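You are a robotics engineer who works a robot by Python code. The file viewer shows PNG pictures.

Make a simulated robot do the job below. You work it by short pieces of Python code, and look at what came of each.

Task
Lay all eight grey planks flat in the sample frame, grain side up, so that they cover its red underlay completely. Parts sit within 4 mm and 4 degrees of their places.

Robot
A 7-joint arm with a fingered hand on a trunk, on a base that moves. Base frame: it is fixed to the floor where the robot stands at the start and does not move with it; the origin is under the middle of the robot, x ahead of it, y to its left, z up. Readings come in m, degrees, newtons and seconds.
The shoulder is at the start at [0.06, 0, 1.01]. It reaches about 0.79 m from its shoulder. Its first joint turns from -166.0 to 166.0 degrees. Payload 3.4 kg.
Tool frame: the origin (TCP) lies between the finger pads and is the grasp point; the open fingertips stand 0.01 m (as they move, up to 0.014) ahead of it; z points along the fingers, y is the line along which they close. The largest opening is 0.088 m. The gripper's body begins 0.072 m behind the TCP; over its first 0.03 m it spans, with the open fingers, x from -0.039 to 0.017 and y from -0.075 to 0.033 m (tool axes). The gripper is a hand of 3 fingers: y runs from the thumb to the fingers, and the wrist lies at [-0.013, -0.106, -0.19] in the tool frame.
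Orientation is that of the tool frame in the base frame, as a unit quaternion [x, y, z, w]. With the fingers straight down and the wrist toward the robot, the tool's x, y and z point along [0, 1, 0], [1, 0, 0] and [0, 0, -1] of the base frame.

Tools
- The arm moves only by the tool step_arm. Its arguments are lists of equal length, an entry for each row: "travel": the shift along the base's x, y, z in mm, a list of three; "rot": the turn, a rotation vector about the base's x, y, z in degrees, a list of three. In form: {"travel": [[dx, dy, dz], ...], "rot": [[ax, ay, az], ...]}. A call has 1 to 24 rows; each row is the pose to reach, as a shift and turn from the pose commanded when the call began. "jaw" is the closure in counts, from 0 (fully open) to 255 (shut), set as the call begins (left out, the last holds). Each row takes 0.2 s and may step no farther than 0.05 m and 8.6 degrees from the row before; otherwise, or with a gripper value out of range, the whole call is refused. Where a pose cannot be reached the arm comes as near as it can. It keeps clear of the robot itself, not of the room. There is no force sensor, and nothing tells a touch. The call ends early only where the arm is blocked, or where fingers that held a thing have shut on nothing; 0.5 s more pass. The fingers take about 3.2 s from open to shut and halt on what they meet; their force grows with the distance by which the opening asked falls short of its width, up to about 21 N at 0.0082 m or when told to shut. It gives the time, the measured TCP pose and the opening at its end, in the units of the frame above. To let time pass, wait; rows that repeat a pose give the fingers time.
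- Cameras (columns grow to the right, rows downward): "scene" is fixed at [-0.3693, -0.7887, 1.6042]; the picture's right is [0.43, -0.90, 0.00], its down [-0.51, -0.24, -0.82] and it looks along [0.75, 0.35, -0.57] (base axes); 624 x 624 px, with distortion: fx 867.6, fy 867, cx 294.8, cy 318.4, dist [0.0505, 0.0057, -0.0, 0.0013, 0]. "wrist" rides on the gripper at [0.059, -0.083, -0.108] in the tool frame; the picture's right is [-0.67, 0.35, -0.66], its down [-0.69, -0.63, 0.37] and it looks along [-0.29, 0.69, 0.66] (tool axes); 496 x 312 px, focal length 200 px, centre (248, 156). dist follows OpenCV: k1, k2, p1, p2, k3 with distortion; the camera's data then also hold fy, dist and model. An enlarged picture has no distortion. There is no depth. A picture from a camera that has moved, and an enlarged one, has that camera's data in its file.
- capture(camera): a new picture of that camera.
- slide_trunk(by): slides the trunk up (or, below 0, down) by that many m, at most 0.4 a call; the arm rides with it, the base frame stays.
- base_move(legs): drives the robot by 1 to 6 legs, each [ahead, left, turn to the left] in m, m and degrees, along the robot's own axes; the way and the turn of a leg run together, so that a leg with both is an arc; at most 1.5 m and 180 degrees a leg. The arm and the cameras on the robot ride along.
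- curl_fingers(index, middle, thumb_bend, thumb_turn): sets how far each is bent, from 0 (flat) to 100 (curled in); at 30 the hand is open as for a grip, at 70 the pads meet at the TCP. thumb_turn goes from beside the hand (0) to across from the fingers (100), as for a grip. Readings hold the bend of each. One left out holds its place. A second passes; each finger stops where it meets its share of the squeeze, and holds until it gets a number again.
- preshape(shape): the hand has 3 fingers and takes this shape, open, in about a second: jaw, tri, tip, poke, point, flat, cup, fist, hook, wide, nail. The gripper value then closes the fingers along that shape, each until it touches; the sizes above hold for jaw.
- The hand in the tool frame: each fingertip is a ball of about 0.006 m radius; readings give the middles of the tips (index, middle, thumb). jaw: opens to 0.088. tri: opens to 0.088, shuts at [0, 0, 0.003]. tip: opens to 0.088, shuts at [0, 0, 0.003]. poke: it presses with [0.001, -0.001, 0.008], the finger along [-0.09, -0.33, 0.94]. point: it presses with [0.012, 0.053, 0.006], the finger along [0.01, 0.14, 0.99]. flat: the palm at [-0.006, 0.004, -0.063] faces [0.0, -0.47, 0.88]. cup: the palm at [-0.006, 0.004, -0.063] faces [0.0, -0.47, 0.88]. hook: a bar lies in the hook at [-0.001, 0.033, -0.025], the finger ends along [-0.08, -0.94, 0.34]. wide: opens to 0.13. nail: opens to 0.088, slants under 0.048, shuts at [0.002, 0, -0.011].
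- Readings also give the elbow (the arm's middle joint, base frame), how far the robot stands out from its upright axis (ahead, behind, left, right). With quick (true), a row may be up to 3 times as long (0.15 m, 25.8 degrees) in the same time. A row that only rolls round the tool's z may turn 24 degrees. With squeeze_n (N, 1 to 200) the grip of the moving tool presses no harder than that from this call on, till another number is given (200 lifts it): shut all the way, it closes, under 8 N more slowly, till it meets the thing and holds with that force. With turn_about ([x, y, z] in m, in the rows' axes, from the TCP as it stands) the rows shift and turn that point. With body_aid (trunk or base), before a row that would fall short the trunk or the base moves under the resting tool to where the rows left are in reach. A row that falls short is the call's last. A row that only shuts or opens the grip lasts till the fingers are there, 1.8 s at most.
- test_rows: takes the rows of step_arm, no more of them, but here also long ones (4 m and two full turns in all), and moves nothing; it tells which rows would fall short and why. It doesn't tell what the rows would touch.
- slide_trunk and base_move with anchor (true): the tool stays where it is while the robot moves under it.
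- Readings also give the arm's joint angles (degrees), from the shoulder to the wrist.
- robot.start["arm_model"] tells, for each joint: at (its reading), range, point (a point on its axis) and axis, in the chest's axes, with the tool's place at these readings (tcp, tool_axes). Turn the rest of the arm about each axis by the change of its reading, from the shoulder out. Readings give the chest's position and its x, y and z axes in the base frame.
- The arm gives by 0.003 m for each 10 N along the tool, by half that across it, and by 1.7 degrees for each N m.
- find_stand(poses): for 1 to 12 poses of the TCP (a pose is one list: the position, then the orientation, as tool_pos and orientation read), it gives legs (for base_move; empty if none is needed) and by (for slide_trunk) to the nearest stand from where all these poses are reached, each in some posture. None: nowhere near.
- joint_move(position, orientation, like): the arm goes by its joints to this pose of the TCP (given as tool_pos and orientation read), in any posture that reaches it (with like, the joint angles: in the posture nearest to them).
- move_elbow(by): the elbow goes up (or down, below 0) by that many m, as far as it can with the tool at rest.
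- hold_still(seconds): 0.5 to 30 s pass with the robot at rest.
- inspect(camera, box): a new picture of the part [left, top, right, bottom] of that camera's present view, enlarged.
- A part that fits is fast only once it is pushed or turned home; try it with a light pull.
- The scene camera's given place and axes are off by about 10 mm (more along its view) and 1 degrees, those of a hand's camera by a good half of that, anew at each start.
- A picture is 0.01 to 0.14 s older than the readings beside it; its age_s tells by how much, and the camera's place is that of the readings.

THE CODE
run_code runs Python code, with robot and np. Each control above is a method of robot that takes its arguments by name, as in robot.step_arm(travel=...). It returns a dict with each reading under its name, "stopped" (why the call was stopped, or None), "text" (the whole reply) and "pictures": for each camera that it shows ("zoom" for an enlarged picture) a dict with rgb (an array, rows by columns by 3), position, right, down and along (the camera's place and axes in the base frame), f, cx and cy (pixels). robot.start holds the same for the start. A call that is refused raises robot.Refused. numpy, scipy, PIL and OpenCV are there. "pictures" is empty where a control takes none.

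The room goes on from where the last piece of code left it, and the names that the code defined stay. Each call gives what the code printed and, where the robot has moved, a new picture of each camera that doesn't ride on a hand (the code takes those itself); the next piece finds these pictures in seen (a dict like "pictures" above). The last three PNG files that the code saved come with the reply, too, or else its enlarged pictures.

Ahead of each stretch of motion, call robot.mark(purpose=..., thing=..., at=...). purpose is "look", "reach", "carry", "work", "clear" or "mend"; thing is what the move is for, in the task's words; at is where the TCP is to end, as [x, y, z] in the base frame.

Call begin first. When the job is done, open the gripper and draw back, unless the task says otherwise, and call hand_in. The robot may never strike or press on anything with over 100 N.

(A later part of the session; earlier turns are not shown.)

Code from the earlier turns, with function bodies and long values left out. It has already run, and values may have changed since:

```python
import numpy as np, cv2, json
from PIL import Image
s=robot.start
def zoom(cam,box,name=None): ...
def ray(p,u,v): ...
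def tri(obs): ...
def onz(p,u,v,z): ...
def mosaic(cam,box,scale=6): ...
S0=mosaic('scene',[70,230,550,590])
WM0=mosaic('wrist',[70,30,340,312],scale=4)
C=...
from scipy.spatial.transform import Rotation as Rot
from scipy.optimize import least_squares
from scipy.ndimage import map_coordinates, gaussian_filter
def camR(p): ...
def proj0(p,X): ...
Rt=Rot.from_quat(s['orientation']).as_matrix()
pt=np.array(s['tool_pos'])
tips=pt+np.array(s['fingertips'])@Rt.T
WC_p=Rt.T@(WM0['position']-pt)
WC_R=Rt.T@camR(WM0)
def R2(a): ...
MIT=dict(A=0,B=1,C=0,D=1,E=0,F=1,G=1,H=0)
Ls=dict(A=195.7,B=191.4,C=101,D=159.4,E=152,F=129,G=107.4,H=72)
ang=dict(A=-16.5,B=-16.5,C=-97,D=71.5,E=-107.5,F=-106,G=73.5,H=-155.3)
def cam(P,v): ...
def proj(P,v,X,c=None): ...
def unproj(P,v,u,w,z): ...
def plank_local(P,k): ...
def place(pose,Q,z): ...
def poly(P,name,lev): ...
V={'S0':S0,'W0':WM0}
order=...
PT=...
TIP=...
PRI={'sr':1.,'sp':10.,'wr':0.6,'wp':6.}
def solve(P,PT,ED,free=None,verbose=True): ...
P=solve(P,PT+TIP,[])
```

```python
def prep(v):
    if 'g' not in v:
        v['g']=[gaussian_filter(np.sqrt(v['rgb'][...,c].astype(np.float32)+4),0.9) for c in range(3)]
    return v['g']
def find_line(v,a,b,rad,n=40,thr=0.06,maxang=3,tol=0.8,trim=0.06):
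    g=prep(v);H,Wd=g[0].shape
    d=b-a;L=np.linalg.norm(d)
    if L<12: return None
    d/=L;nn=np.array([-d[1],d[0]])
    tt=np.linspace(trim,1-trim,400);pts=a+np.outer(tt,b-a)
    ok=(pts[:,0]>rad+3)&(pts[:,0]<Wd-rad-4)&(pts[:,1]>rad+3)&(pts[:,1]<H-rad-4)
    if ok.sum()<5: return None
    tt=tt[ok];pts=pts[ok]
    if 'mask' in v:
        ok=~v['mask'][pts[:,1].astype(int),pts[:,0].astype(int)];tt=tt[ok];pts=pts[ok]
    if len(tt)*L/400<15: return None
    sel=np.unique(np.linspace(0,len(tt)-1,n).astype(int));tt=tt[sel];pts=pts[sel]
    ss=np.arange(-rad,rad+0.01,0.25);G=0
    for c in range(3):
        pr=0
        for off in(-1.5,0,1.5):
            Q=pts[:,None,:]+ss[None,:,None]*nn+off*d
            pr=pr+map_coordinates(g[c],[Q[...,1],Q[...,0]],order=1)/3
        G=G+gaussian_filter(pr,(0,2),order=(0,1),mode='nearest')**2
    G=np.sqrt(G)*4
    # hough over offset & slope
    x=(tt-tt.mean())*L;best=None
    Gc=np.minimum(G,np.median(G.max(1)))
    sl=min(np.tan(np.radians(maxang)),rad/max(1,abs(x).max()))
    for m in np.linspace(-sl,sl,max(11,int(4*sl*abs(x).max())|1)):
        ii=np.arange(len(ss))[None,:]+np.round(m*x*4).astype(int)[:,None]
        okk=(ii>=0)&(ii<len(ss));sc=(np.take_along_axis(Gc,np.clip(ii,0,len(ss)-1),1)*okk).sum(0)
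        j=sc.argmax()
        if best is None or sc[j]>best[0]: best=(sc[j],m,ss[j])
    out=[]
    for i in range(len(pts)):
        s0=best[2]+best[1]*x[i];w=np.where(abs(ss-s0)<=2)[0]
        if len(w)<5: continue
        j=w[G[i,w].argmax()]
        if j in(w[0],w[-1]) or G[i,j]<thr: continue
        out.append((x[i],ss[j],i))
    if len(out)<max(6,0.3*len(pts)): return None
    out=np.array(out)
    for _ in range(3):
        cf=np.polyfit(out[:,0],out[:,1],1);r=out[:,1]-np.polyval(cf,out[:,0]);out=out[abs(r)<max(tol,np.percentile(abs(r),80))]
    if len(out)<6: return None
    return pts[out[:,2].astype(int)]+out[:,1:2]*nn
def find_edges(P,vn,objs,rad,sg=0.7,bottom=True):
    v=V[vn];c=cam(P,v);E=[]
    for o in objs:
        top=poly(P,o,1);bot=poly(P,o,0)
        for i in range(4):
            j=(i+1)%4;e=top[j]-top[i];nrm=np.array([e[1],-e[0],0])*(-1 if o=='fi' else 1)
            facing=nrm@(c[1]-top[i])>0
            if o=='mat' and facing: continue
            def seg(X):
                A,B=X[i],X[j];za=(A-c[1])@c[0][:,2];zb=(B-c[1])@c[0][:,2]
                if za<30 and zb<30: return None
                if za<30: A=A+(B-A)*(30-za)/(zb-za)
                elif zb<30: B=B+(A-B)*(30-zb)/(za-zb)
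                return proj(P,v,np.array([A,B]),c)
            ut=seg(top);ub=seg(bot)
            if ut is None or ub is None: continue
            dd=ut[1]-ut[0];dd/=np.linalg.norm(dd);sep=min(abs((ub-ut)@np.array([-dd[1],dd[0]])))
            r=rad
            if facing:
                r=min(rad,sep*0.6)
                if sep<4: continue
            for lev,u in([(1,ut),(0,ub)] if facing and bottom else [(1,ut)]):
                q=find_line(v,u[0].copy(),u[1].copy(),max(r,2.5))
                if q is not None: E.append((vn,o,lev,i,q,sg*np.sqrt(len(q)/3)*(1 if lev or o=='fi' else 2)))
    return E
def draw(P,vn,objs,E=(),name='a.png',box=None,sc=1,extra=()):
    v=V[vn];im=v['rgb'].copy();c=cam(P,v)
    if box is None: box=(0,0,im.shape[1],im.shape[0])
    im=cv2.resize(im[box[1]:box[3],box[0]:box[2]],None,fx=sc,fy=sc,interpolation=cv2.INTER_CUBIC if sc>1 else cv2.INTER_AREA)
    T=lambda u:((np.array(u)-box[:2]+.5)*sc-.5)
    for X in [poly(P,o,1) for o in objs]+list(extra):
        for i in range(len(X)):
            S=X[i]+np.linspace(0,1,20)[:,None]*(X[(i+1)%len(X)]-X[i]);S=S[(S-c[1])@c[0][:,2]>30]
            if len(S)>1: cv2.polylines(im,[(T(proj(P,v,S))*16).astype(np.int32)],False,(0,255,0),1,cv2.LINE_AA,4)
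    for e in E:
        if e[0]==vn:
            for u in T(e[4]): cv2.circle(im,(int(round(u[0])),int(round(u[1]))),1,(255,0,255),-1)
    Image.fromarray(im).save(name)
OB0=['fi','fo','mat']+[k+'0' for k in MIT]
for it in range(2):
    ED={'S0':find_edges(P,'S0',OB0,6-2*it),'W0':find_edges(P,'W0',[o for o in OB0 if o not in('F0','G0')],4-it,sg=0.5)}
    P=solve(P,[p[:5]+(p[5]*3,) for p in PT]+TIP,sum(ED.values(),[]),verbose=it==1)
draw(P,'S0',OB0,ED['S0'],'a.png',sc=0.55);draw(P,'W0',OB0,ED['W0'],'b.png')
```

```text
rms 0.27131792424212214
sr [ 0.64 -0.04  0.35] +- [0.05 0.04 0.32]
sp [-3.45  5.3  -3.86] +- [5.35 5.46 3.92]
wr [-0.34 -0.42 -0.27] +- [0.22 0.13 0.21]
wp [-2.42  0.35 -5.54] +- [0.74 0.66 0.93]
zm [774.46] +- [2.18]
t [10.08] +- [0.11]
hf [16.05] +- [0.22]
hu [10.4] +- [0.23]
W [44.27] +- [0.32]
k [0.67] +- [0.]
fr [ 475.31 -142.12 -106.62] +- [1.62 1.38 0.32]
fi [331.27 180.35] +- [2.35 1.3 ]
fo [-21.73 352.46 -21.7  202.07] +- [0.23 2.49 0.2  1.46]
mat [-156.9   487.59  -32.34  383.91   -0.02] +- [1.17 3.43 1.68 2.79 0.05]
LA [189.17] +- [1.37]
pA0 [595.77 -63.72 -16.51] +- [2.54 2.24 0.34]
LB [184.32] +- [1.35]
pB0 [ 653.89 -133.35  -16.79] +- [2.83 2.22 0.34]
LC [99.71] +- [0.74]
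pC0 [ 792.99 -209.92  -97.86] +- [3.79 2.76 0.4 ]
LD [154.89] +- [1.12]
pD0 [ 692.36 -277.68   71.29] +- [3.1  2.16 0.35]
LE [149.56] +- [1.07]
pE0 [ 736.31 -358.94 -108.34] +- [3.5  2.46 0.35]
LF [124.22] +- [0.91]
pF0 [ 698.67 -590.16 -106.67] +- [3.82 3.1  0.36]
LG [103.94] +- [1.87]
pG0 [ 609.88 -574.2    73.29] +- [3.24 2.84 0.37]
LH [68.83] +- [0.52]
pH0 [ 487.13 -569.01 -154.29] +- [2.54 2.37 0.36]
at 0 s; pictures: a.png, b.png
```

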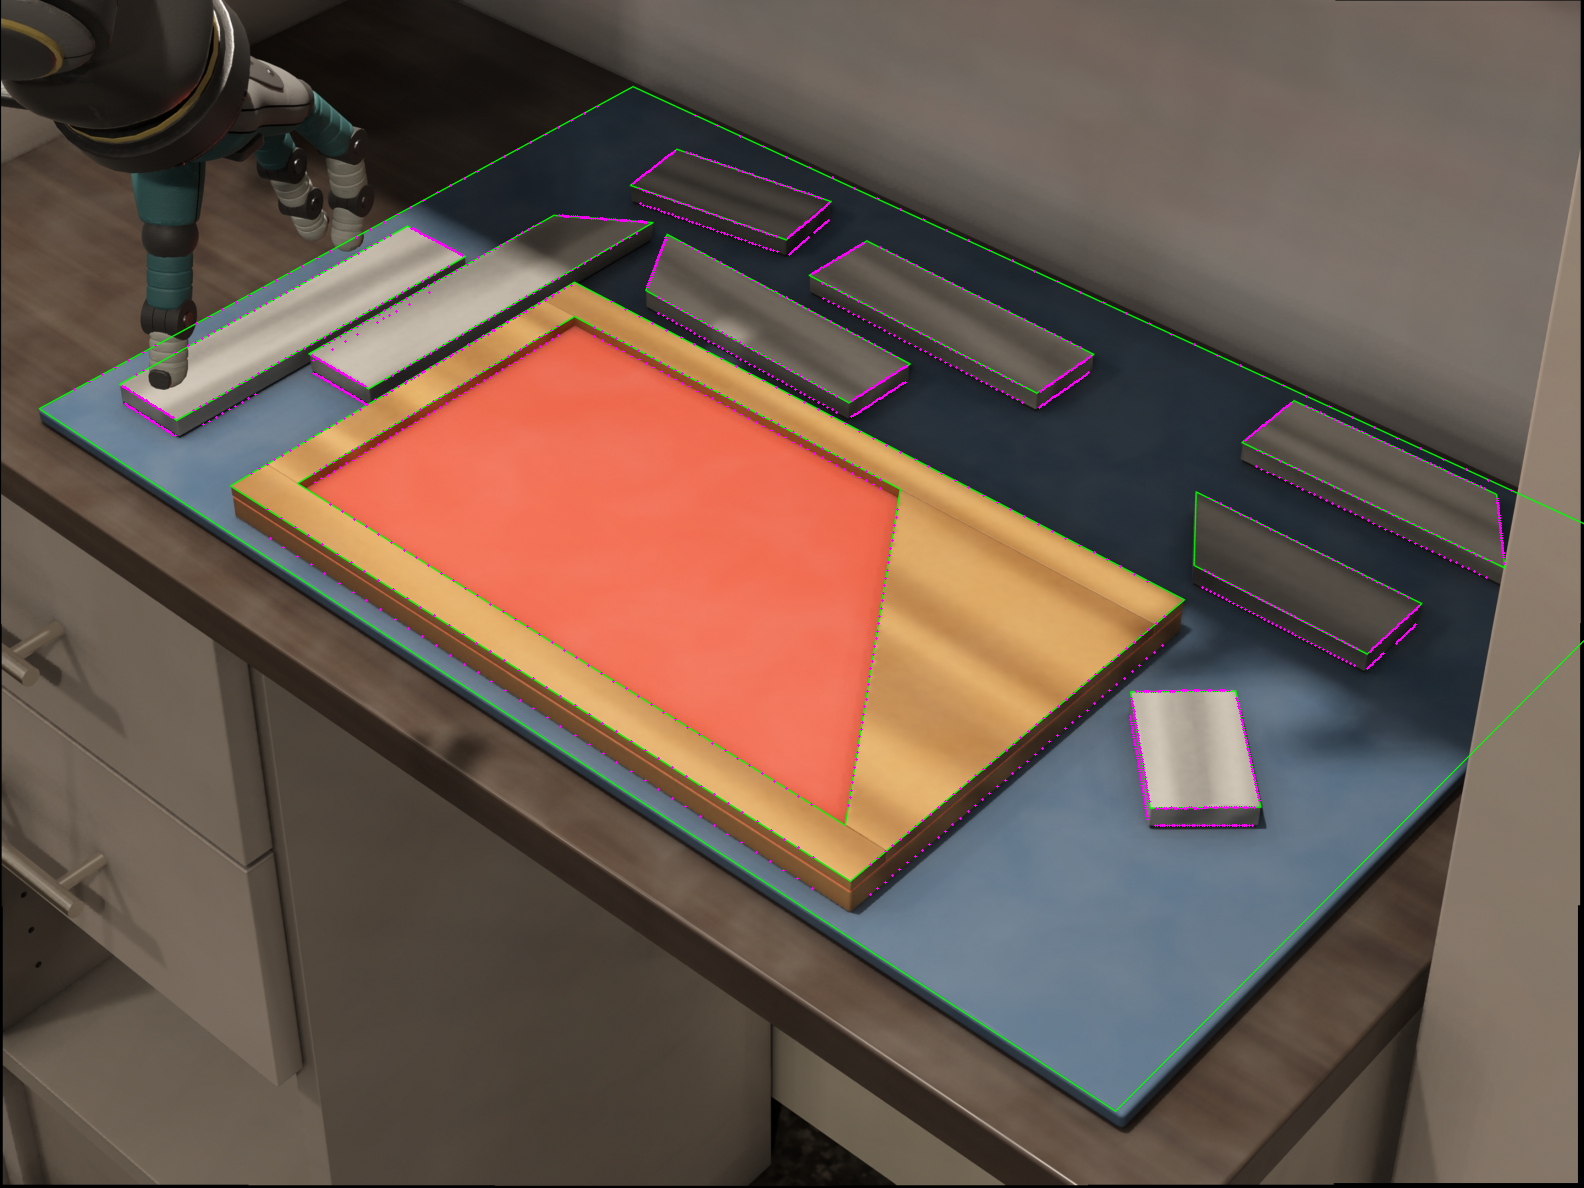

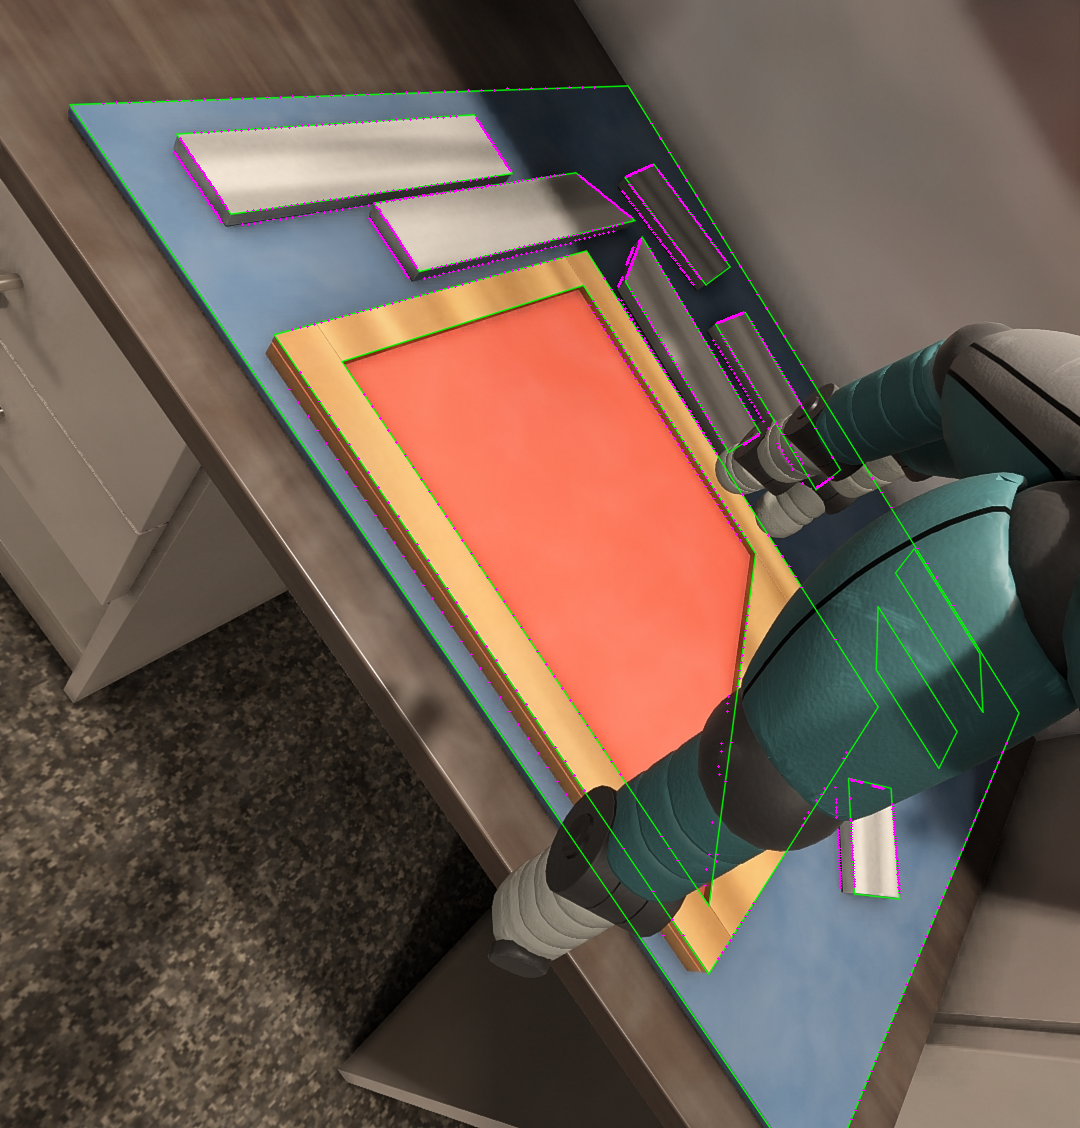

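```python
def toF(X,P_=None):
    Q=P_ or P;X=np.array(X,float);Y=X.copy();Y[...,:2]=(X[...,:2]-Q['fr'][:2])@R2(Q['fr'][2]);return Y
def fromF(Y,P_=None):
    Q=P_ or P;Y=np.array(Y,float);X=Y.copy();X[...,:2]=Y[...,:2]@R2(Q['fr'][2]).T+Q['fr'][:2];return X
for k in MIT: print(k,toF(P['p'+k+'0'][:2]).round(1),round(P['p'+k+'0'][2]-P['fr'][2],1))
print('robot',toF([0,0.]))
SF=mosaic('scene',[0,0,624,624],scale=2);SF.update(cam='scene',name='SF')
WF=mosaic('wrist',[0,0,496,312],scale=3);WF.update(cam='wrist',name='WF')
Image.fromarray(SF['rgb']).save('a.png');Image.fromarray(WF['rgb']).save('b.png')
```

```text
A [-109.6   93. ] 90.1
B [-59.5 168.6] 89.8
C [-25.9 323.8] 8.8
D [ 67.8 246.8] 177.9
E [133.1 312.1] -1.7
F [365.4 342.2] -0.0
G [375.5 252.5] 179.9
H [405.7 133.4] -47.7
robot [  -0.2355 -496.0967]
at 0 s; pictures: a.png, b.png
```

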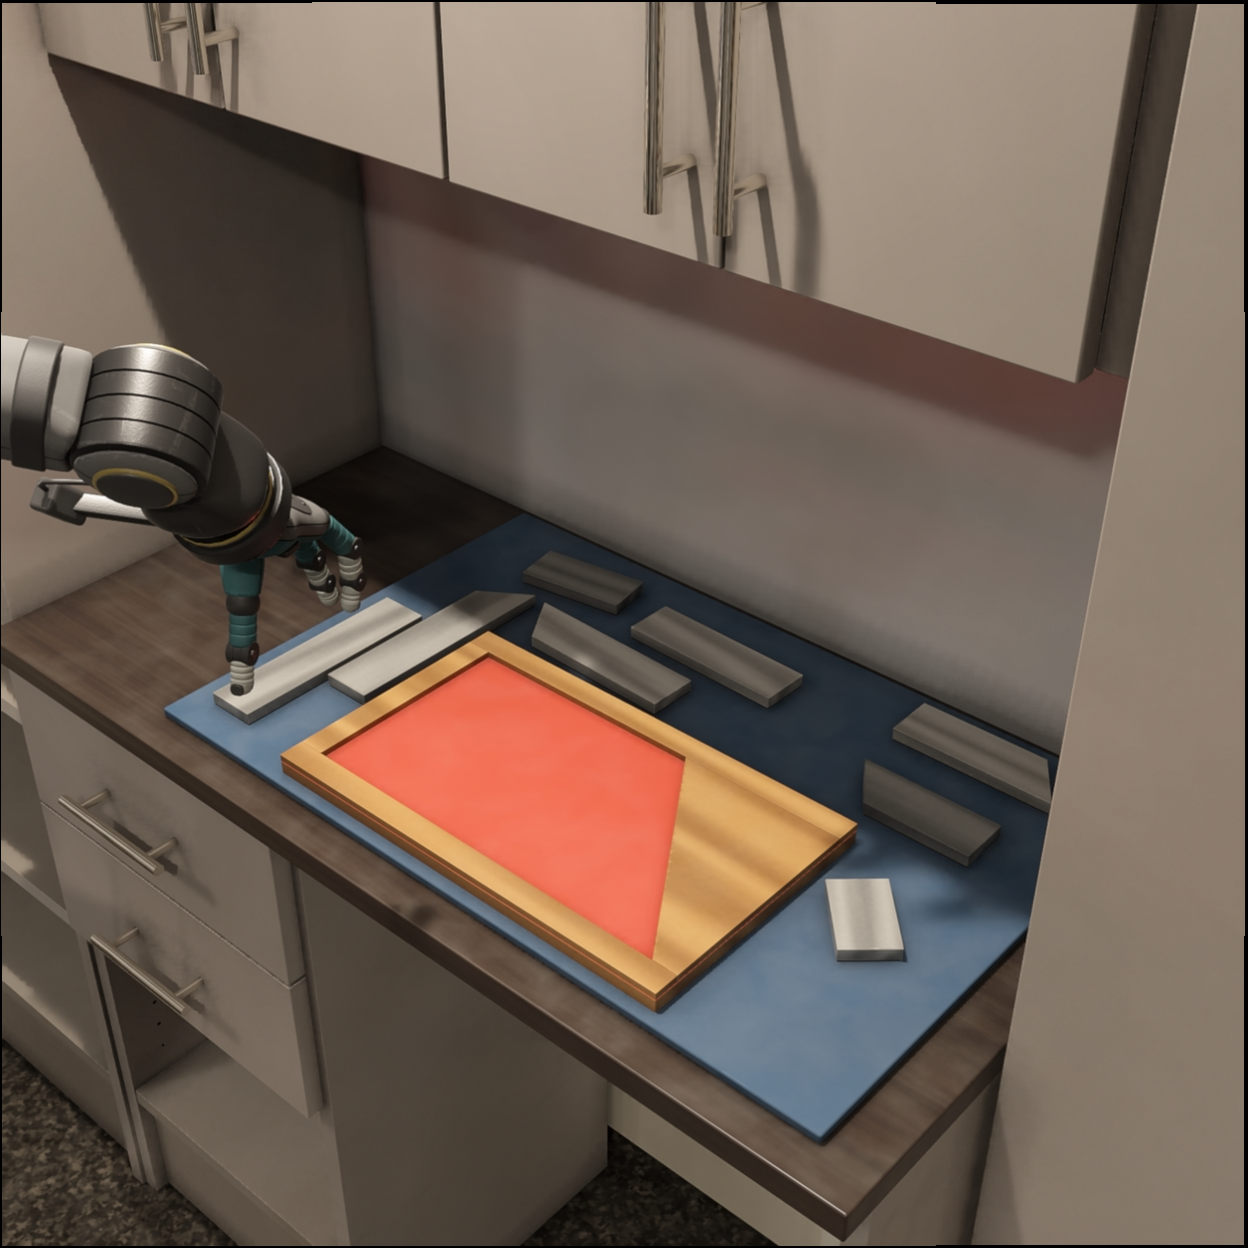

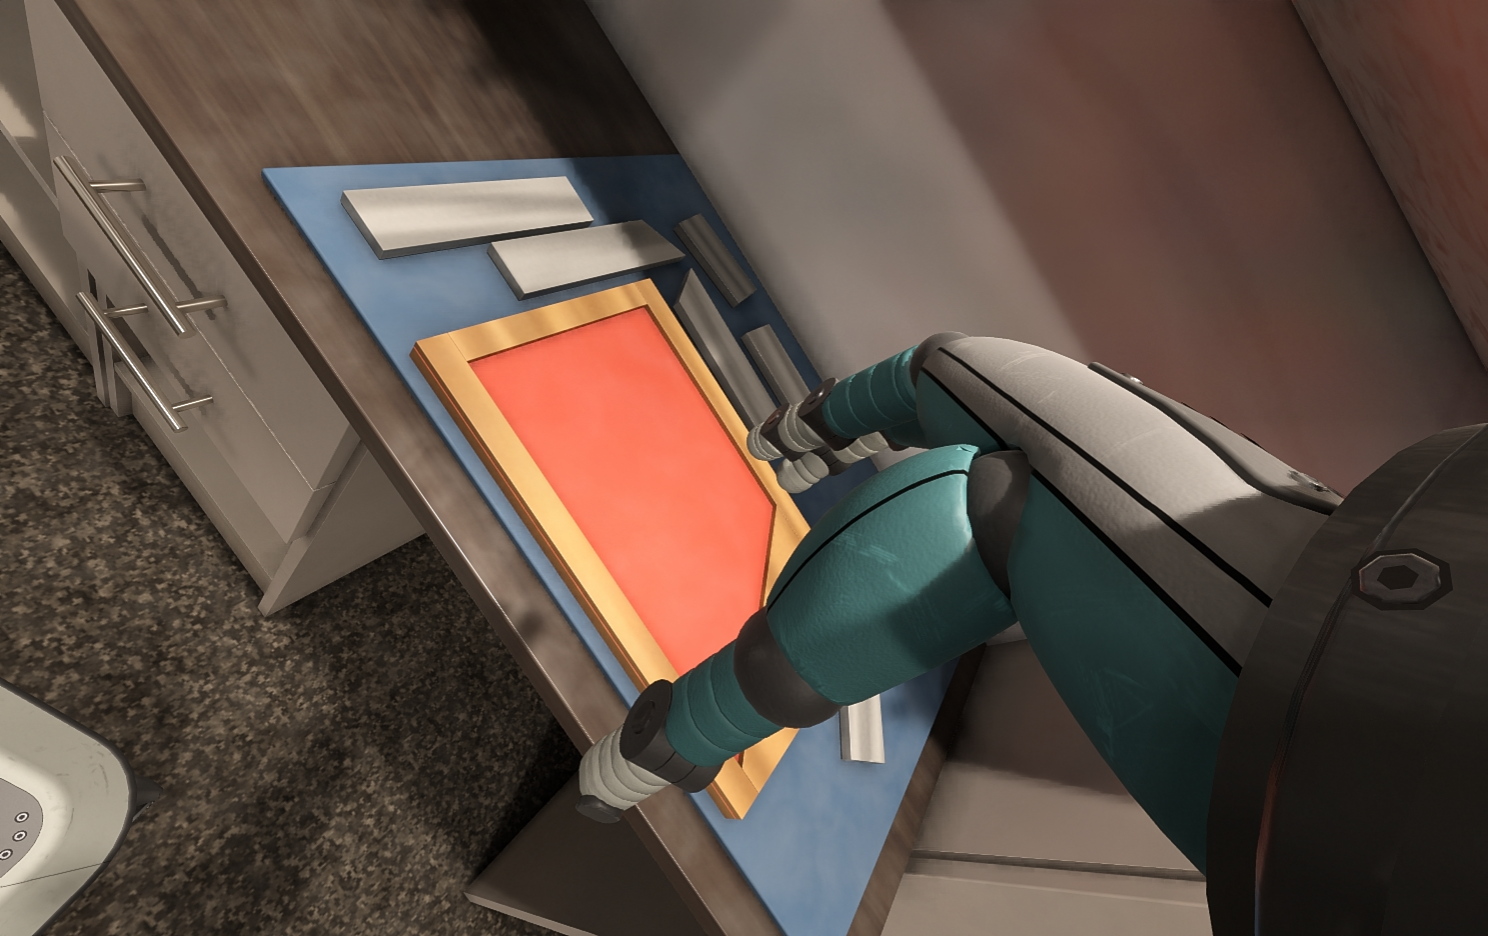

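```python
def rayF(v,u,w):
    R,o=cam(P,v);d=R@np.array([(u-v['cx'])/v['f'],(w-v['cy'])/v['f'],1]);return toF(o),toF(o+d)-toF(o)
def onF(v,u,w,ax,val):
    o,d=rayF(v,u,w);return (o+d*(val-o[ax])/d[ax]).round(0)
zt=770
print('desk backleft',onF(SF,381,446,2,zt),'left',onF(SF,5,624,2,zt),'front right',onF(SF,847,1215,2,zt),'right',onF(SF,1003,1047,2,zt),'back',onF(SF,1058,754,2,zt))
ul=onF(SF,381,446,2,zt)[0]
c1=onF(SF,49,54,0,ul);print('cab',c1,onF(SF,1078,382,1,c1[1]),onF(SF,1078,382,2,c1[2]))
print('cab underside at wall',onF(WF,1293,2,1,390),onF(WF,1486,368,1,390))
print('handles',onF(SF,653,213,1,c1[1]-35),onF(SF,723,236,1,c1[1]-35))
print('floor: pedestal',onF(WF,266,614,2,0),onF(WF,110,405,2,0),'right panel',onF(WF,466,893,2,0),'base corner',onF(WF,132,790,2,150),onF(WF,132,790,2,250))
print('pedestal back floor',onF(SF,607,1168,2,0))
# tall unit edge: vertical line seen by both
for uv in[(1197,5),(975,1243)]:
    print([onF(SF,*uv,0,u) for u in(540,560,580,600,650)])
for uv in[(915,850),(1203,872),(905,872),(1203,903)]:
    print([onF(WF,*uv,0,u) for u in(540,560,580,600,650)])
print('drawer handle',[toF(tri([(dict(SF,position=cam(P,SF)[1],right=cam(P,SF)[0][:,0],down=cam(P,SF)[0][:,1],along=cam(P,SF)[0][:,2]),*a),(dict(WF,position=cam(P,WF)[1],right=cam(P,WF)[0][:,0],down=cam(P,WF)[0][:,1],along=cam(P,WF)[0][:,2]),*b)])[0]) for a,b in[((160,871),(184,333)),((185,1010),(180,429))]])
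```

```text
desk backleft [-366.  391.  770.] left [-367.  -47.  770.] front right [533. -65. 770.] right [533. 105. 770.] back [408. 394. 770.]
cab [-366.   95. 1227.] [ 515.   95. 1229.] [ 514.   98. 1227.]
cab underside at wall [  94.  390. 1226.] [ 377.  390. 1226.]
handles [ 274.   60. 1265.] [ 322.   60. 1264.]
floor: pedestal [ -9. -27.   0.] [-379.  -30.    0.] right panel [518. -30.   0.] base corner [ 110. -235.  150.] [ 112. -234.  250.]
pedestal back floor [ -6. 330.   0.]
[array([ 540.,   97., 1409.]), array([ 560.,   51., 1421.]), array([ 580.,    6., 1433.]), array([ 600.,  -40., 1445.]), array([ 650., -155., 1476.])]
[array([540., 100., 585.]), array([560.,  54., 649.]), array([580.,   8., 713.]), array([600., -38., 777.]), array([ 650., -153.,  937.])]
[array([540., 122., 758.]), array([560., 138., 740.]), array([580., 155., 721.]), array([600., 171., 702.]), array([650., 213., 656.])]
[array([540., 122., 982.]), array([560., 139., 974.]), array([580., 155., 966.]), array([600., 172., 959.]), array([650., 213., 939.])]
[array([540., 100., 756.]), array([560., 115., 737.]), array([580., 131., 719.]), array([600., 146., 700.]), array([650., 185., 653.])]
[array([540., 100., 981.]), array([560., 116., 973.]), array([580., 131., 966.]), array([600., 147., 958.]), array([650., 186., 938.])]
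drawer handle [array([-127.9017,  -81.1914,  649.3741]), array([-125.6451,  -83.0614,  492.1457])]
at 0 s; pictures: none, as the robot has not moved
```

```python
AM=s['arm_model'];q_at=np.array(AM['at']);AX=np.array(AM['axis']);AX/=np.linalg.norm(AX,axis=1)[:,None];AP=np.array(AM['point'])*1000;QR=np.array(AM['range'])
T0R=np.array(AM['tool_axes']).T;T0p=np.array(AM['tcp'])*1000
def rod(a,t):
    K=np.array([[0,-a[2],a[1]],[a[2],0,-a[0]],[-a[1],a[0],0]]);return np.eye(3)+np.sin(t)*K+(1-np.cos(t))*K@K
def fk(q):
    R=np.eye(3);p=np.zeros(3);pts=[];axs=[]
    for i in range(7):
        pts.append(R@AP[i]+p);axs.append(R@AX[i])
        Ri=rod(AX[i],np.radians(q[i]-q_at[i]));p=p+R@(AP[i]-Ri@AP[i]);R=R@Ri
    return R@T0p+p,R@T0R,np.array(pts),np.array(axs)
def ik(p,R,q,it=30,ns=0.05):
    q=q.copy()
    for k in range(it):
        pp,RR,pts,axs=fk(q);e=np.r_[(p-pp)/300,Rot.from_matrix(R@RR.T).as_rotvec()]
        J=np.r_[np.cross(axs,pp-pts).T/300,axs.T]
        x=(q-QR.mean(1))/(QR[:,1]-QR[:,0])*2;Wi=np.diag(1/(1+30*x**12))
        Ji=Wi@J.T@np.linalg.inv(J@Wi@J.T+1e-4*np.eye(6));dq=Ji@e
        if k<4: dq+=(np.eye(7)-Ji@J)@(-ns*x**3)
        dq*=min(1,0.3/abs(dq).max());q=np.clip(q+np.degrees(dq),QR[:,0],QR[:,1])
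        if k>4 and np.linalg.norm(e)<1e-4:break
    return q,np.linalg.norm(e)
Rz=lambda a:Rot.from_euler('z',a,degrees=True).as_matrix()
Rx=lambda a:Rot.from_euler('x',a,degrees=True).as_matrix()
Ry=lambda a:Rot.from_euler('y',a,degrees=True).as_matrix()
RF0=np.array([[-1,0,0],[0,1,0],[0,0,-1.]])  # tool axes in frame coords at yaw 0 (thumb near, fingers far)
def RFt(yaw,tilt=0): return Rx(tilt)@Rz(yaw)@RF0
def simpath(stand,wps,q0=q_at,verbose=False):
    c=np.array([stand[0],stand[1],stand[3]]);Rc=Rz(90+stand[2]);q=q0.copy()
    p0,R0,_,_=fk(q);p0=c+Rc@p0;y0=stand[2];worst=0;mm=99;out=[]
    for nm,p1,y1 in wps:
        p1=np.array(p1,float);n=int(max(np.linalg.norm(p1-p0)/50,abs(y1-y0)/12))+1;ev=-999;ez=0
        for t in np.arange(1,n+1)/n:
            q,e=ik(Rc.T@(p0+(p1-p0)*t-c),Rc.T@RFt(y0+(y1-y0)*t),q);worst=max(worst,e)
            mm=min(mm,np.minimum(q-QR[:,0],QR[:,1]-q).min())
        el=c+Rc@fk(q)[2][3]
        if verbose: print(nm,q.round(0),round(e,4),'elbow',el.round(0))
        p0,y0=p1,y1
    return worst,mm
def seq(sD,sG):
    return [('H',(406,133,790),-47.7),('h',(36,140,800),0),('D',(68,247,790),-2),('d',(150,140,800),180*sD),('E',(133,312,790),-2),('e',(76,97,800),0),
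    ('G',(375,252,790),0),('g',(205,97,800),180*sG),('C',(-26,324,790),9),('c',(51,53,800),0),('B',(-60,208,790),90),('b',(235,53,800),0),('A',(-110,93,790),90),('a',(96,8,800),0),('F',(365,342,790),0),('f',(255,8,800),0)]
for st in[(170,-330,0,1080)]:
    for sg in(1,-1):
        print(st,sg,simpath(st,seq(sg,sg),verbose=True))
```

```text
H [-10.  53. -41. 113. 137.  14. -96.] 0.0 elbow [ 155.  -44. 1215.]
h [-78.  64. -59. 122. 128.  27. -72.] 0.0 elbow [ -59. -189. 1180.]
D [-53.  68. -52.  97. 108.  23. -60.] 0.0 elbow [ -13.  -98. 1160.]
d [  21.   76.   47.   63.  -38.   95. -157.] 0.0 elbow [ 239.  -19. 1120.]
E [-11.  59. -11.  79.  29.   6. -17.] 0.0 elbow [ 130.  -31. 1183.]
e [-12.  32.   5. 135.  29. -25. -15.] 0.0 elbow [ 132. -107. 1283.]
G [ 51.  64.  33.  81. -29.  11. -15.] 0.0 elbow [ 348.  -99. 1170.]
g [  41.   79.   62.   80.  -54.   97. -150.] 0.0 elbow [ 319.  -55. 1112.]
C [-25.  68. -12.  61.   6.  15.  10.] 0.0 elbow [  68.  -36. 1144.]
c [-52.  32. -25. 141.  18. -24.  16.] 0.0 elbow [  49. -157. 1284.]
B [ -18.   65.   -6.   67. -124.  -52.   69.] 0.0 elbow [  96.  -30. 1159.]
b [  7.  29. -11. 144. -29. -32.  14.] 0.0 elbow [ 197. -116. 1292.]
A [ -19.   49.    8.   99. -118.  -32.   59.] 0.0 elbow [  96.  -62. 1224.]
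a [-28.  25.  -8. 147.  18. -35.   4.] 0.2495 elbow [ 109. -144. 1303.]
F [ 41.  86.  53.  44. -53.  32.  -9.] 0.0 elbow [ 323.  -56. 1078.]
f [ 19.  26.  -9. 147. -35. -36.   9.] 0.1263 elbow [ 224. -133. 1298.]
(170, -330, 0, 1080) 1 (np.float64(0.24949555761099393), np.float64(0.0))
H [-10.  53. -41. 113. 137.  14. -96.] 0.0 elbow [ 155.  -44. 1215.]
h [-78.  64. -59. 122. 128.  27. -72.] 0.0 elbow [ -59. -189. 1180.]
D [-53.  68. -52.  97. 108.  23. -60.] 0.0 elbow [ -13.  -98. 1160.]
d [-34.  83. -61.  63.  56. 103. 158.] 0.0 elbow [  51.  -36. 1094.]
E [ -6.  59.  -4.  79. -12.   6.  18.] 0.0 elbow [ 148.  -30. 1185.]
e [-42.  35. -24. 135.   5. -21.  21.] 0.0 elbow [  63. -131. 1276.]
G [  24.   58.   -5.   81. -108.  -20.   90.] 0.0 elbow [ 271.  -53. 1190.]
g [-30.  71. -50.  80.  40.  89. 152.] 0.0 elbow [  66.  -37. 1146.]
C [-21.  68.  -4.  61. -12.  15.  23.] 0.0 elbow [  81.  -31. 1146.]
c [-65.  36. -36. 141.   6. -22.  33.] 0.0 elbow [  20. -175. 1274.]
B [ -24.   66.  -16.   67. -115.  -56.   66.] 0.0 elbow [  78.  -35. 1156.]
b [ -7.  31. -25. 144. -34. -35.  24.] 0.0 elbow [ 166. -107. 1287.]
A [ -28.   49.   -3.   99. -108.  -37.   55.] 0.0 elbow [  70.  -74. 1224.]
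a [-39.  26. -17. 147.  14. -33.  12.] 0.2496 elbow [  88. -153. 1301.]
F [ 43.  88.  58.  44. -60.  33.  -7.] 0.0 elbow [ 326.  -58. 1072.]
f [ 15.  27. -14. 147. -36. -38.  11.] 0.1259 elbow [ 215. -129. 1297.]
(170, -330, 0, 1080) -1 (np.float64(0.24958861132277757), np.float64(0.0))
at 0 s; pictures: none, as the robot has not moved
```

```python
LOG=[]
def show(r):
    global last
    last=r;LOG.append(r)
    p=toF(np.array(r['tool_pos'])*1000);R=Rz(-P['fr'][2])@Rot.from_quat(r['orientation']).as_matrix()
    e=Rot.from_matrix(R@RF0.T).as_euler('zyx',degrees=True)
    print('t',r['t'],'stop',r['stopped'],'F',p.round(1),'yaw,ry,rx',e.round(2),'w',r['width'],'q',r['joint angles'],'chest',r['chest position'][2])
    print('   tips',(p+np.array(r['fingertips'])*1000@R.T).round(1).tolist(),r['bend'])
    return r
def drive(u,v,hd=0,**kw):
    x,y,h=last['robot x, y, heading'];tg=fromF([u,v])/1000;th=P['fr'][2]+90+hd-h
    d=R2(-h)@(tg-[x,y]);t=np.radians(th)
    Vm=np.eye(2) if abs(t)<1e-4 else np.array([[np.sin(t),-(1-np.cos(t))],[1-np.cos(t),np.sin(t)]])/t
    a=np.linalg.solve(Vm,d);print('leg',a,th)
    return show(robot.base_move(legs=[[float(a[0]),float(a[1]),float(th)]],**kw))
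def mark(purpose,thing,F): robot.mark(purpose=purpose,thing=thing,at=[round(float(x),4) for x in fromF(F)/1000])
last=s
mark('reach','shortest square-ended grey plank',[405.7,133.4,785])
r=drive(175,-345)
r=show(robot.slide_trunk(by=0.06))
print(r['text']);print(toF(np.array(r['robot x, y, heading'][:2])*1000))
```

```text
leg [ 0.1251 -0.1948] -16.719492281503086
t 1.8 stop None F [ 429.   -34.  1029.5] yaw,ry,rx [-0.05 -0.05  0.25] w 0.0879 q [41.6, -8.5, -18.5, 114.2, 34.4, 58.7, -74.6] chest 1.0112
   tips [[424.3, 15.5, 1028.1], [437.8, 16.3, 1026.5], [429.1, -84.1, 1028.5]] [30.0, 30.0, 30.0, 97.0]
t 3.2 stop None F [ 429.1  -34.  1088.8] yaw,ry,rx [-0.05 -0.07  0.09] w 0.0879 q [41.8, -8.5, -18.3, 114.2, 34.4, 58.8, -74.6] chest 1.07
   tips [[424.4, 15.5, 1087.3], [437.9, 16.3, 1085.7], [429.2, -84.1, 1087.9]] [30.0, 30.0, 30.0, 97.0]
t: 3.2
tool_pos: [0.32, -0.5436, 1.0888]
orientation: [0.802, 0.597, 0.0, 0.001]
width: 0.0879
shape: jaw
bend: [30.0, 30.0, 30.0, 97.0]
fingertips: [[0.0048, 0.0495, 0.0016], [-0.0087, 0.0503, 0.0032], [-0.0001, -0.0501, 0.0008]]
joint angles: [41.8, -8.5, -18.3, 114.2, 34.4, 58.8, -74.6]
elbow: [0.1436, -0.2281, 1.3325]
trunk travel left (down, up): [-0.543, 0.047]
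robot x, y, heading: [0.1001, -0.2113, -16.8]
stands out: [0.374, 0.277, 0.275, 0.315]
chest position: [0.0958, -0.2104, 1.07]
chest axes: [[0.958, -0.2866, 0.0007], [0.2866, 0.958, -0.0002], [-0.0006, 0.0004, 1.0]]
[ 173.6074 -339.7435]
at 3 s; pictures: scene
```

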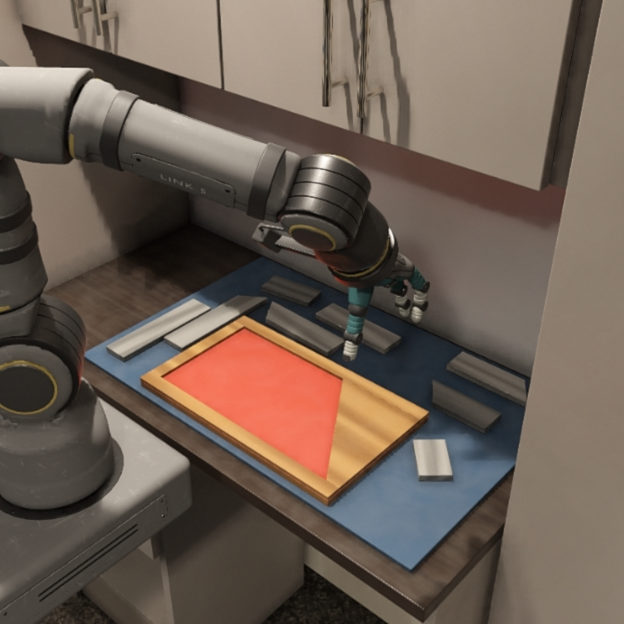

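```python
HM_open=np.array([(742,440),(760,405),(820,372),(905,340),(950,325),(1100,355),(1340,480),(1420,430),(1488,415),(1488,936),(1200,936),(1195,880),(1090,750),(1015,635),(850,712),(800,738),(770,735),(720,775),(700,800),(665,795),(620,832),(570,815),(573,760),(620,715),(650,672),(700,640),(760,600),(800,520),(780,495)])/3
def wview(name,scale=4,box=(0,0,400,312),hm=None):
    v=mosaic('wrist',list(box),scale=scale);v.pop('tiles');v.update(cam='wrist',name=name,r=last,scale=scale,box=box)
    setmask(v,HM_open if hm is None else hm);V[name]=v
    P['e'+name]=np.zeros(6);PRI['e'+name]=np.array([.5,.5,.5,.12,.12,.12])
    Rt_=Rot.from_quat(last['orientation']).as_matrix()
    print('mount',(Rt_.T@(v['position']-np.array(last['tool_pos']))*1000).round(2),np.degrees(Rot.from_matrix(Rt_.T@camR(v)@WC_R.T).as_rotvec()).round(2))
    return v
def setmask(v,hm):
    m=np.zeros(v['rgb'].shape[:2],np.uint8);cv2.fillPoly(m,[((hm-v['box'][:2])*v['scale']).astype(np.int32)],1);v['mask']=m>0
def tipsB(r): return (np.array(r['tool_pos'])+np.array(r['fingertips'])@Rot.from_quat(r['orientation']).as_matrix().T)*1000
def sview(name,X,pad=25,scale=6):
    uv=proj(P,SF,X)/2;l,t=np.maximum(uv.min(0)-pad,0).astype(int);r_,b=np.minimum(uv.max(0)+pad,624).astype(int)
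    v=mosaic('scene',[l,t,r_,b],scale);v.pop('tiles');v.update(cam='scene',name=name,r=last);V[name]=v;return v
def drawtips(v,name,sc=2,r=None):
    X=tipsB(r or v['r']);uv=proj(P,v,X);R,o=cam(P,v);im=cv2.resize(v['rgb'],None,fx=sc,fy=sc,interpolation=cv2.INTER_CUBIC)
    for (a,b),d in zip(uv,(X-o)@R[:,2]): cv2.circle(im,(int(a*sc),int(b*sc)),int(6*sc*v['f']/d),(0,255,0),1)
    Image.fromarray(im).save(name);print('tips px',(uv*sc).round(0).tolist())
WM0.update(scale=4,box=(70,30,340,312),r=s);setmask(WM0,HM_open);P['eW0']=np.zeros(6);PRI['eW0']=np.array([.5,.5,.5,.12,.12,.12])
v=wview('W1');draw(P,'W1',OB0,name='a.png')
v=sview('S1',tipsB(last));drawtips(v,'b.png')
```

```text
mount [  57.86  -81.91 -108.4 ] [ 0.1   0.07 -0.17]
tips px [[973.0, 312.0], [1101.0, 379.0], [304.0, 829.0]]
at 3 s; pictures: a.png, b.png
```

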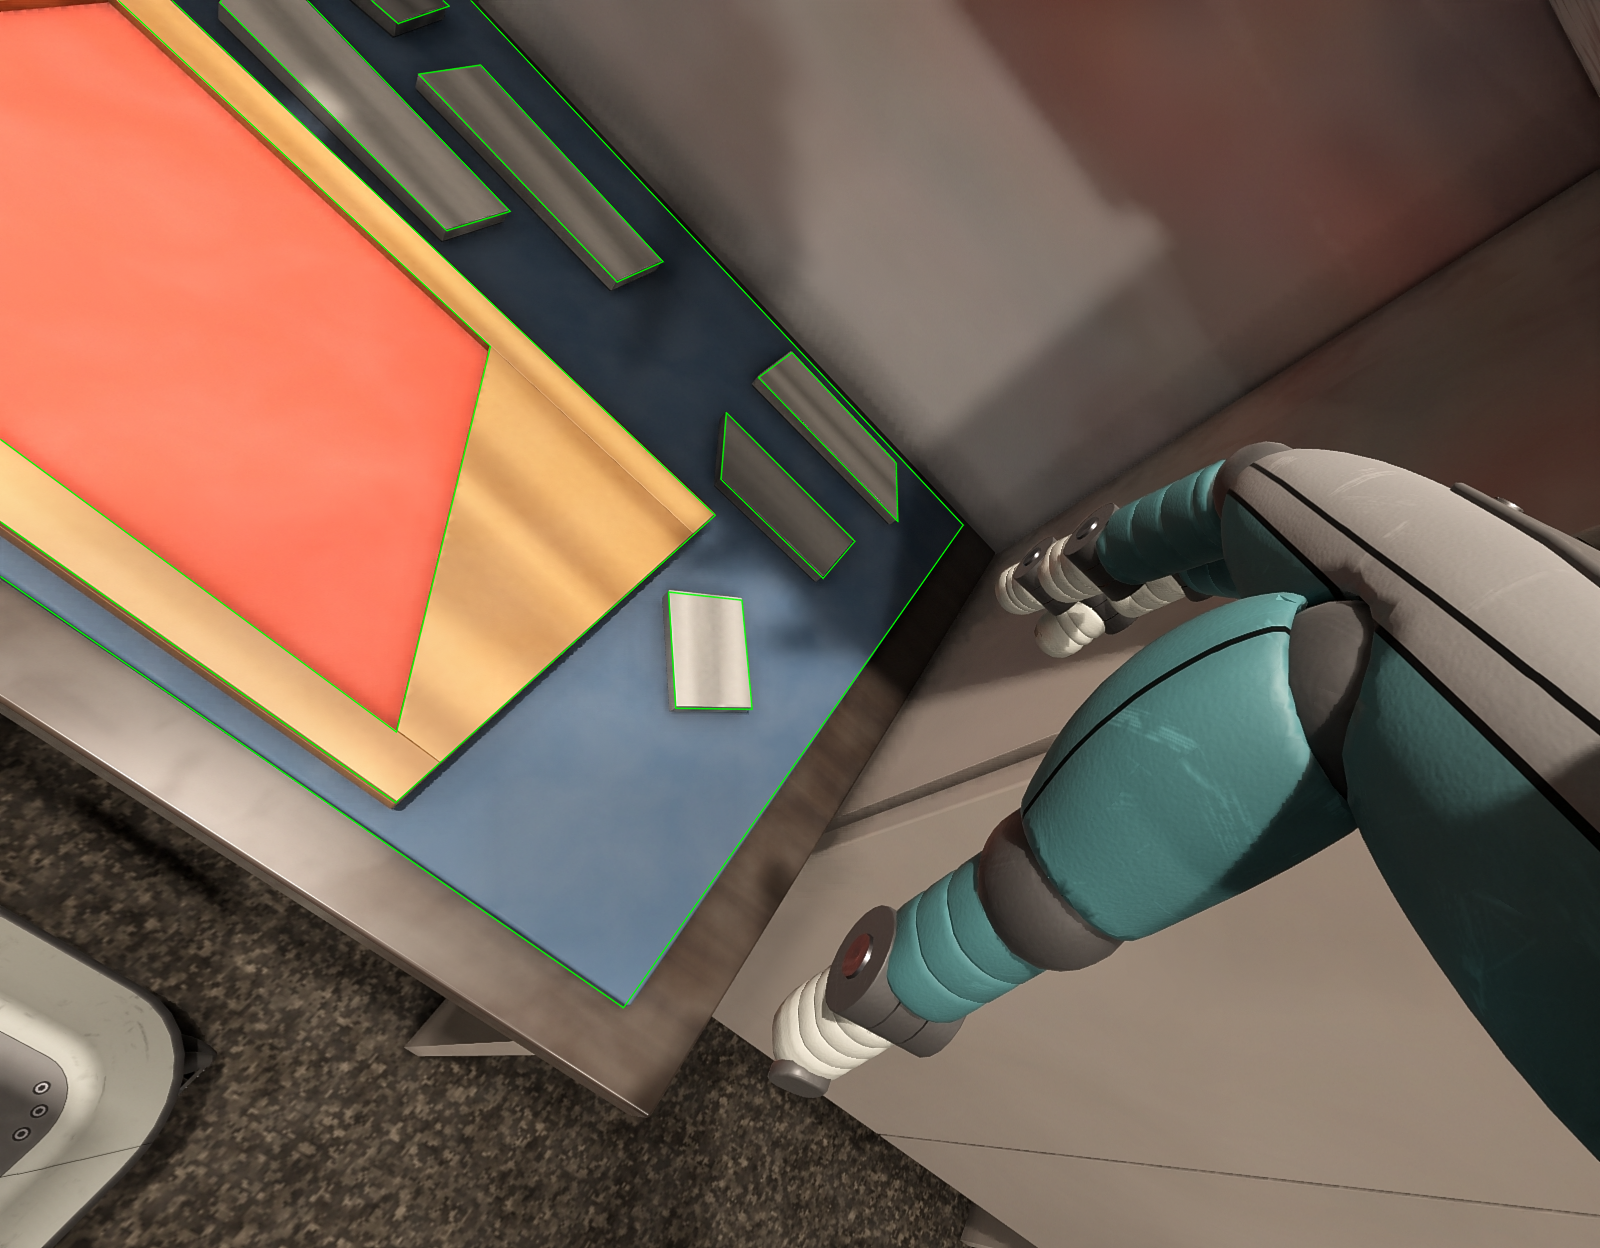

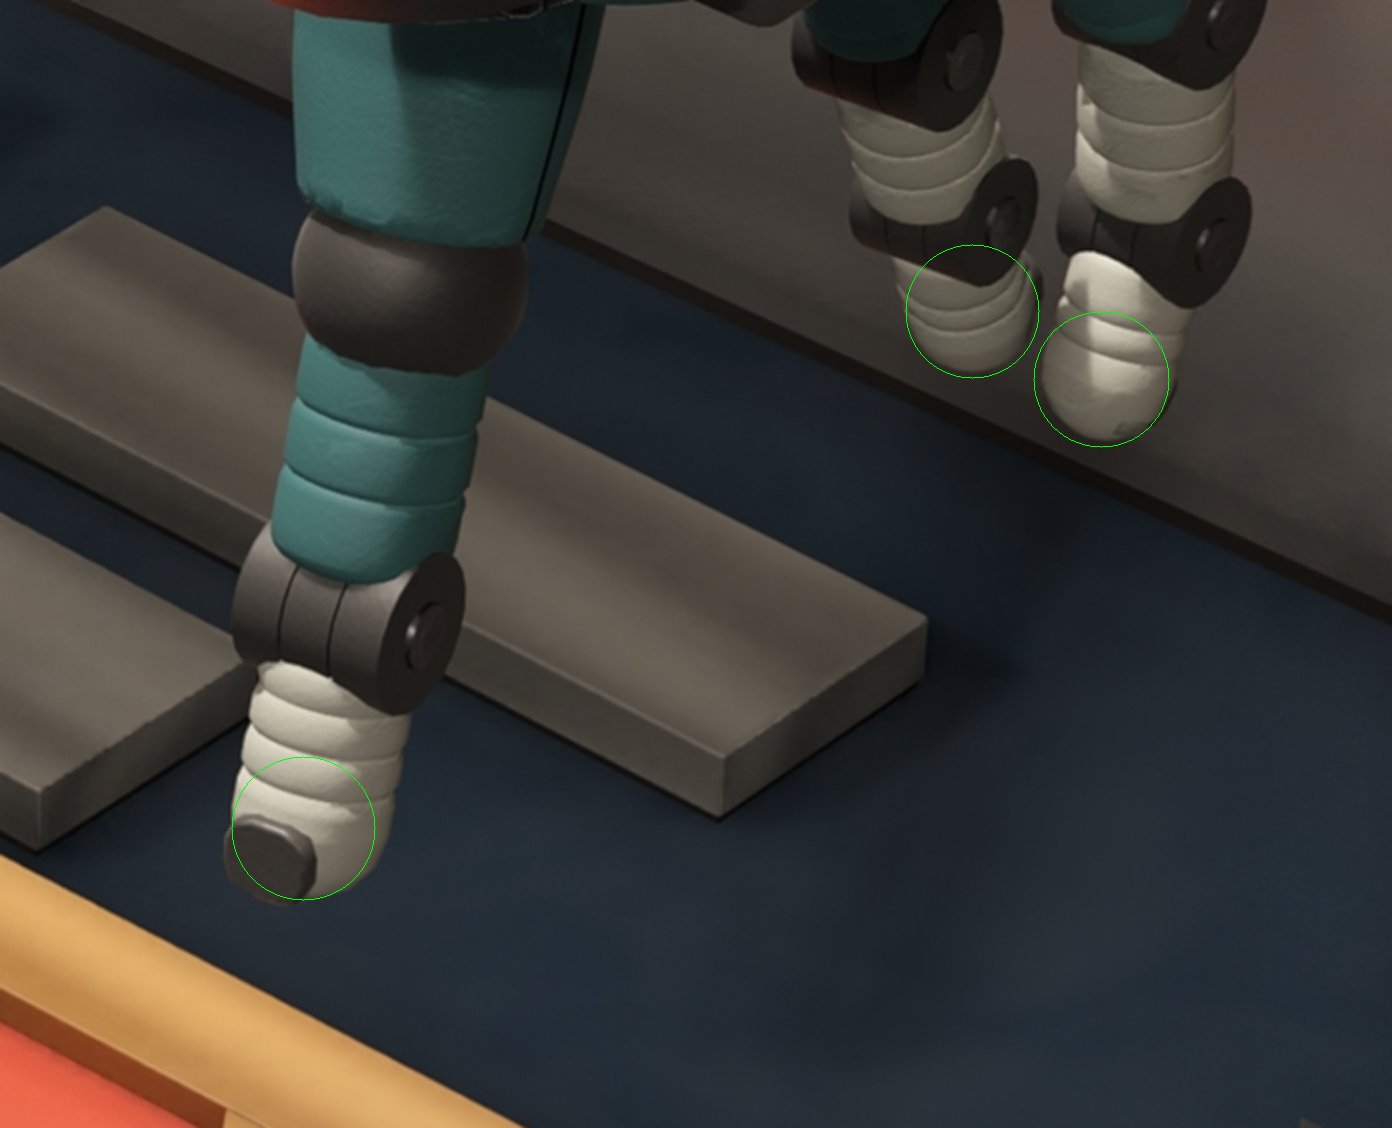

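```python
X=tipsB(last)
TIP+=[('S1',None,0,X[i],np.array(uv)/2,5) for i,uv in enumerate([(972,311),(1104,377),(308,824)])]
ED['W1']=find_edges(P,'W1',OB0,4,sg=0.5)
PTw=[p[:5]+(p[5]*3,) for p in PT]
P=solve(P,PTw+TIP,sum(ED.values(),[]))
def poseB(x):
    return fromF(x[:3]),Rz(P['fr'][2])@Rx(x[4])@Ry(x[5])@Rz(x[3])@RF0
def poseF(p,R,yaw_near=0):
    e=Rot.from_matrix(Rz(-P['fr'][2])@R@RF0.T).as_euler('zyx',degrees=True)
    return np.r_[toF(p),(e[0]-yaw_near+180)%360-180+yaw_near,e[2],e[1]]
CMD={'p':np.array(last['tool_pos'])*1000,'R':Rot.from_quat(last['orientation']).as_matrix(),'yaw':0}
def cur(): return poseF(CMD['p'],CMD['R'],CMD['yaw'])
def meas(r=None):
    r=r or last;return poseF(np.array(r['tool_pos'])*1000,Rot.from_quat(r['orientation']).as_matrix(),CMD['yaw'])
def prof(t,a=0.5):
    t=np.clip(t,0,1);vm=1/(1-a)
    return np.where(t<a,vm*t*t/(2*a),np.where(t>1-a,1-vm*(1-t)**2/(2*a),vm*(t-a/2)))
def path(segs):
    # segs: (target pose6, first row, last row[, ramp]) ; overlapping sub-movements
    x0=cur();n=int(max(sg[2] for sg in segs));T=np.arange(1,n+1);X=np.tile(x0,(n,1));prev=x0
    for sg in segs:
        tg=np.r_[sg[0],np.zeros(6-len(sg[0]))];X+=np.outer(prof((T-sg[1])/(sg[2]-sg[1]),*sg[3:]),tg-prev);prev=tg
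    return X
def rows(X):
    tr=[];ro=[]
    for x in X:
        p,R=poseB(x);tr.append((p-CMD['p']).round(3).tolist());ro.append(np.degrees(Rot.from_matrix(R@CMD['R'].T).as_rotvec()).round(3).tolist())
    return dict(travel=tr,rot=ro)
def run(X,**kw):
    r=robot.step_arm(**rows(X),**kw)
    CMD['p'],CMD['R']=poseB(X[-1]);CMD['yaw']=X[-1][3]
    show(r);print('   meas-cmd',(meas()-cur()).round(2))
    if r['stopped'] or np.linalg.norm((meas()-cur())[:3])>6: print(r['text']);raise RuntimeError('stopped or short')
    return r
def test(X): print(robot.test_rows(**rows(X))['text'])
def pF(name): 
    p=P['p'+name];return np.r_[toF(p[:2]),p[2]-P['fr'][2]]
h=pF('H0');zm=P['zm'][0]
X=path([([h[0],h[1],zm+45,h[2]],0,13,0.4)])
test(X)
```

```text
rms 0.28740579519089887
sr [ 0.59 -0.06  0.37] +- [0.03 0.03 0.12]
sp [-2.45  6.12 -4.74] +- [1.9  1.54 1.26]
wr [-0.39 -0.41 -0.25] +- [0.13 0.11 0.12]
wp [-2.59  0.41 -5.37] +- [0.58 0.64 0.78]
zm [774.82] +- [0.84]
t [10.01] +- [0.08]
hf [16.11] +- [0.17]
hu [10.52] +- [0.2]
W [44.21] +- [0.11]
k [0.67] +- [0.]
fr [ 474.72 -142.84 -106.57] +- [0.74 0.73 0.12]
fi [330.54 180.18] +- [0.7  0.39]
fo [-21.75 351.68 -21.55 201.9 ] +- [0.18 0.7  0.1  0.44]
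mat [-156.54  487.81  -32.23  384.2     0.  ] +- [0.46 0.95 1.58 0.9  0.05]
LA [188.93] +- [0.45]
pA0 [595.14 -64.46 -16.47] +- [1.01 0.99 0.15]
LB [184.12] +- [0.49]
pB0 [ 653.28 -133.91  -16.75] +- [1.06 0.98 0.16]
LC [99.56] +- [0.28]
pC0 [ 792.33 -210.29  -97.74] +- [1.29 1.17 0.24]
LD [154.49] +- [0.37]
pD0 [ 691.9  -277.88   71.33] +- [1.06 0.95 0.16]
LE [149.17] +- [0.33]
pE0 [ 735.77 -359.1  -108.27] +- [1.15 1.03 0.17]
LF [124.1] +- [0.32]
pF0 [ 698.59 -589.82 -106.62] +- [1.23 1.08 0.19]
LG [103.89] +- [0.34]
pG0 [ 609.89 -573.88   73.35] +- [1.06 0.91 0.2 ]
LH [68.87] +- [0.2]
pH0 [ 487.29 -568.85 -154.22] +- [0.89 0.7  0.19]
eW0 [ 0.1   0.13 -0.11 -0.07 -0.03  0.06] +- [0.45 0.46 0.43 0.1  0.09 0.09]
eW1 [-0.14 -0.11  0.15  0.09  0.04 -0.06] +- [0.46 0.45 0.43 0.1  0.09 0.09]
every row is in reach
fingertips at the last pose, as now bent (base frame): [[0.514, -0.612, 0.818], [0.502, -0.619, 0.817], [0.467, -0.525, 0.819]]
at 3 s; pictures: scene
```

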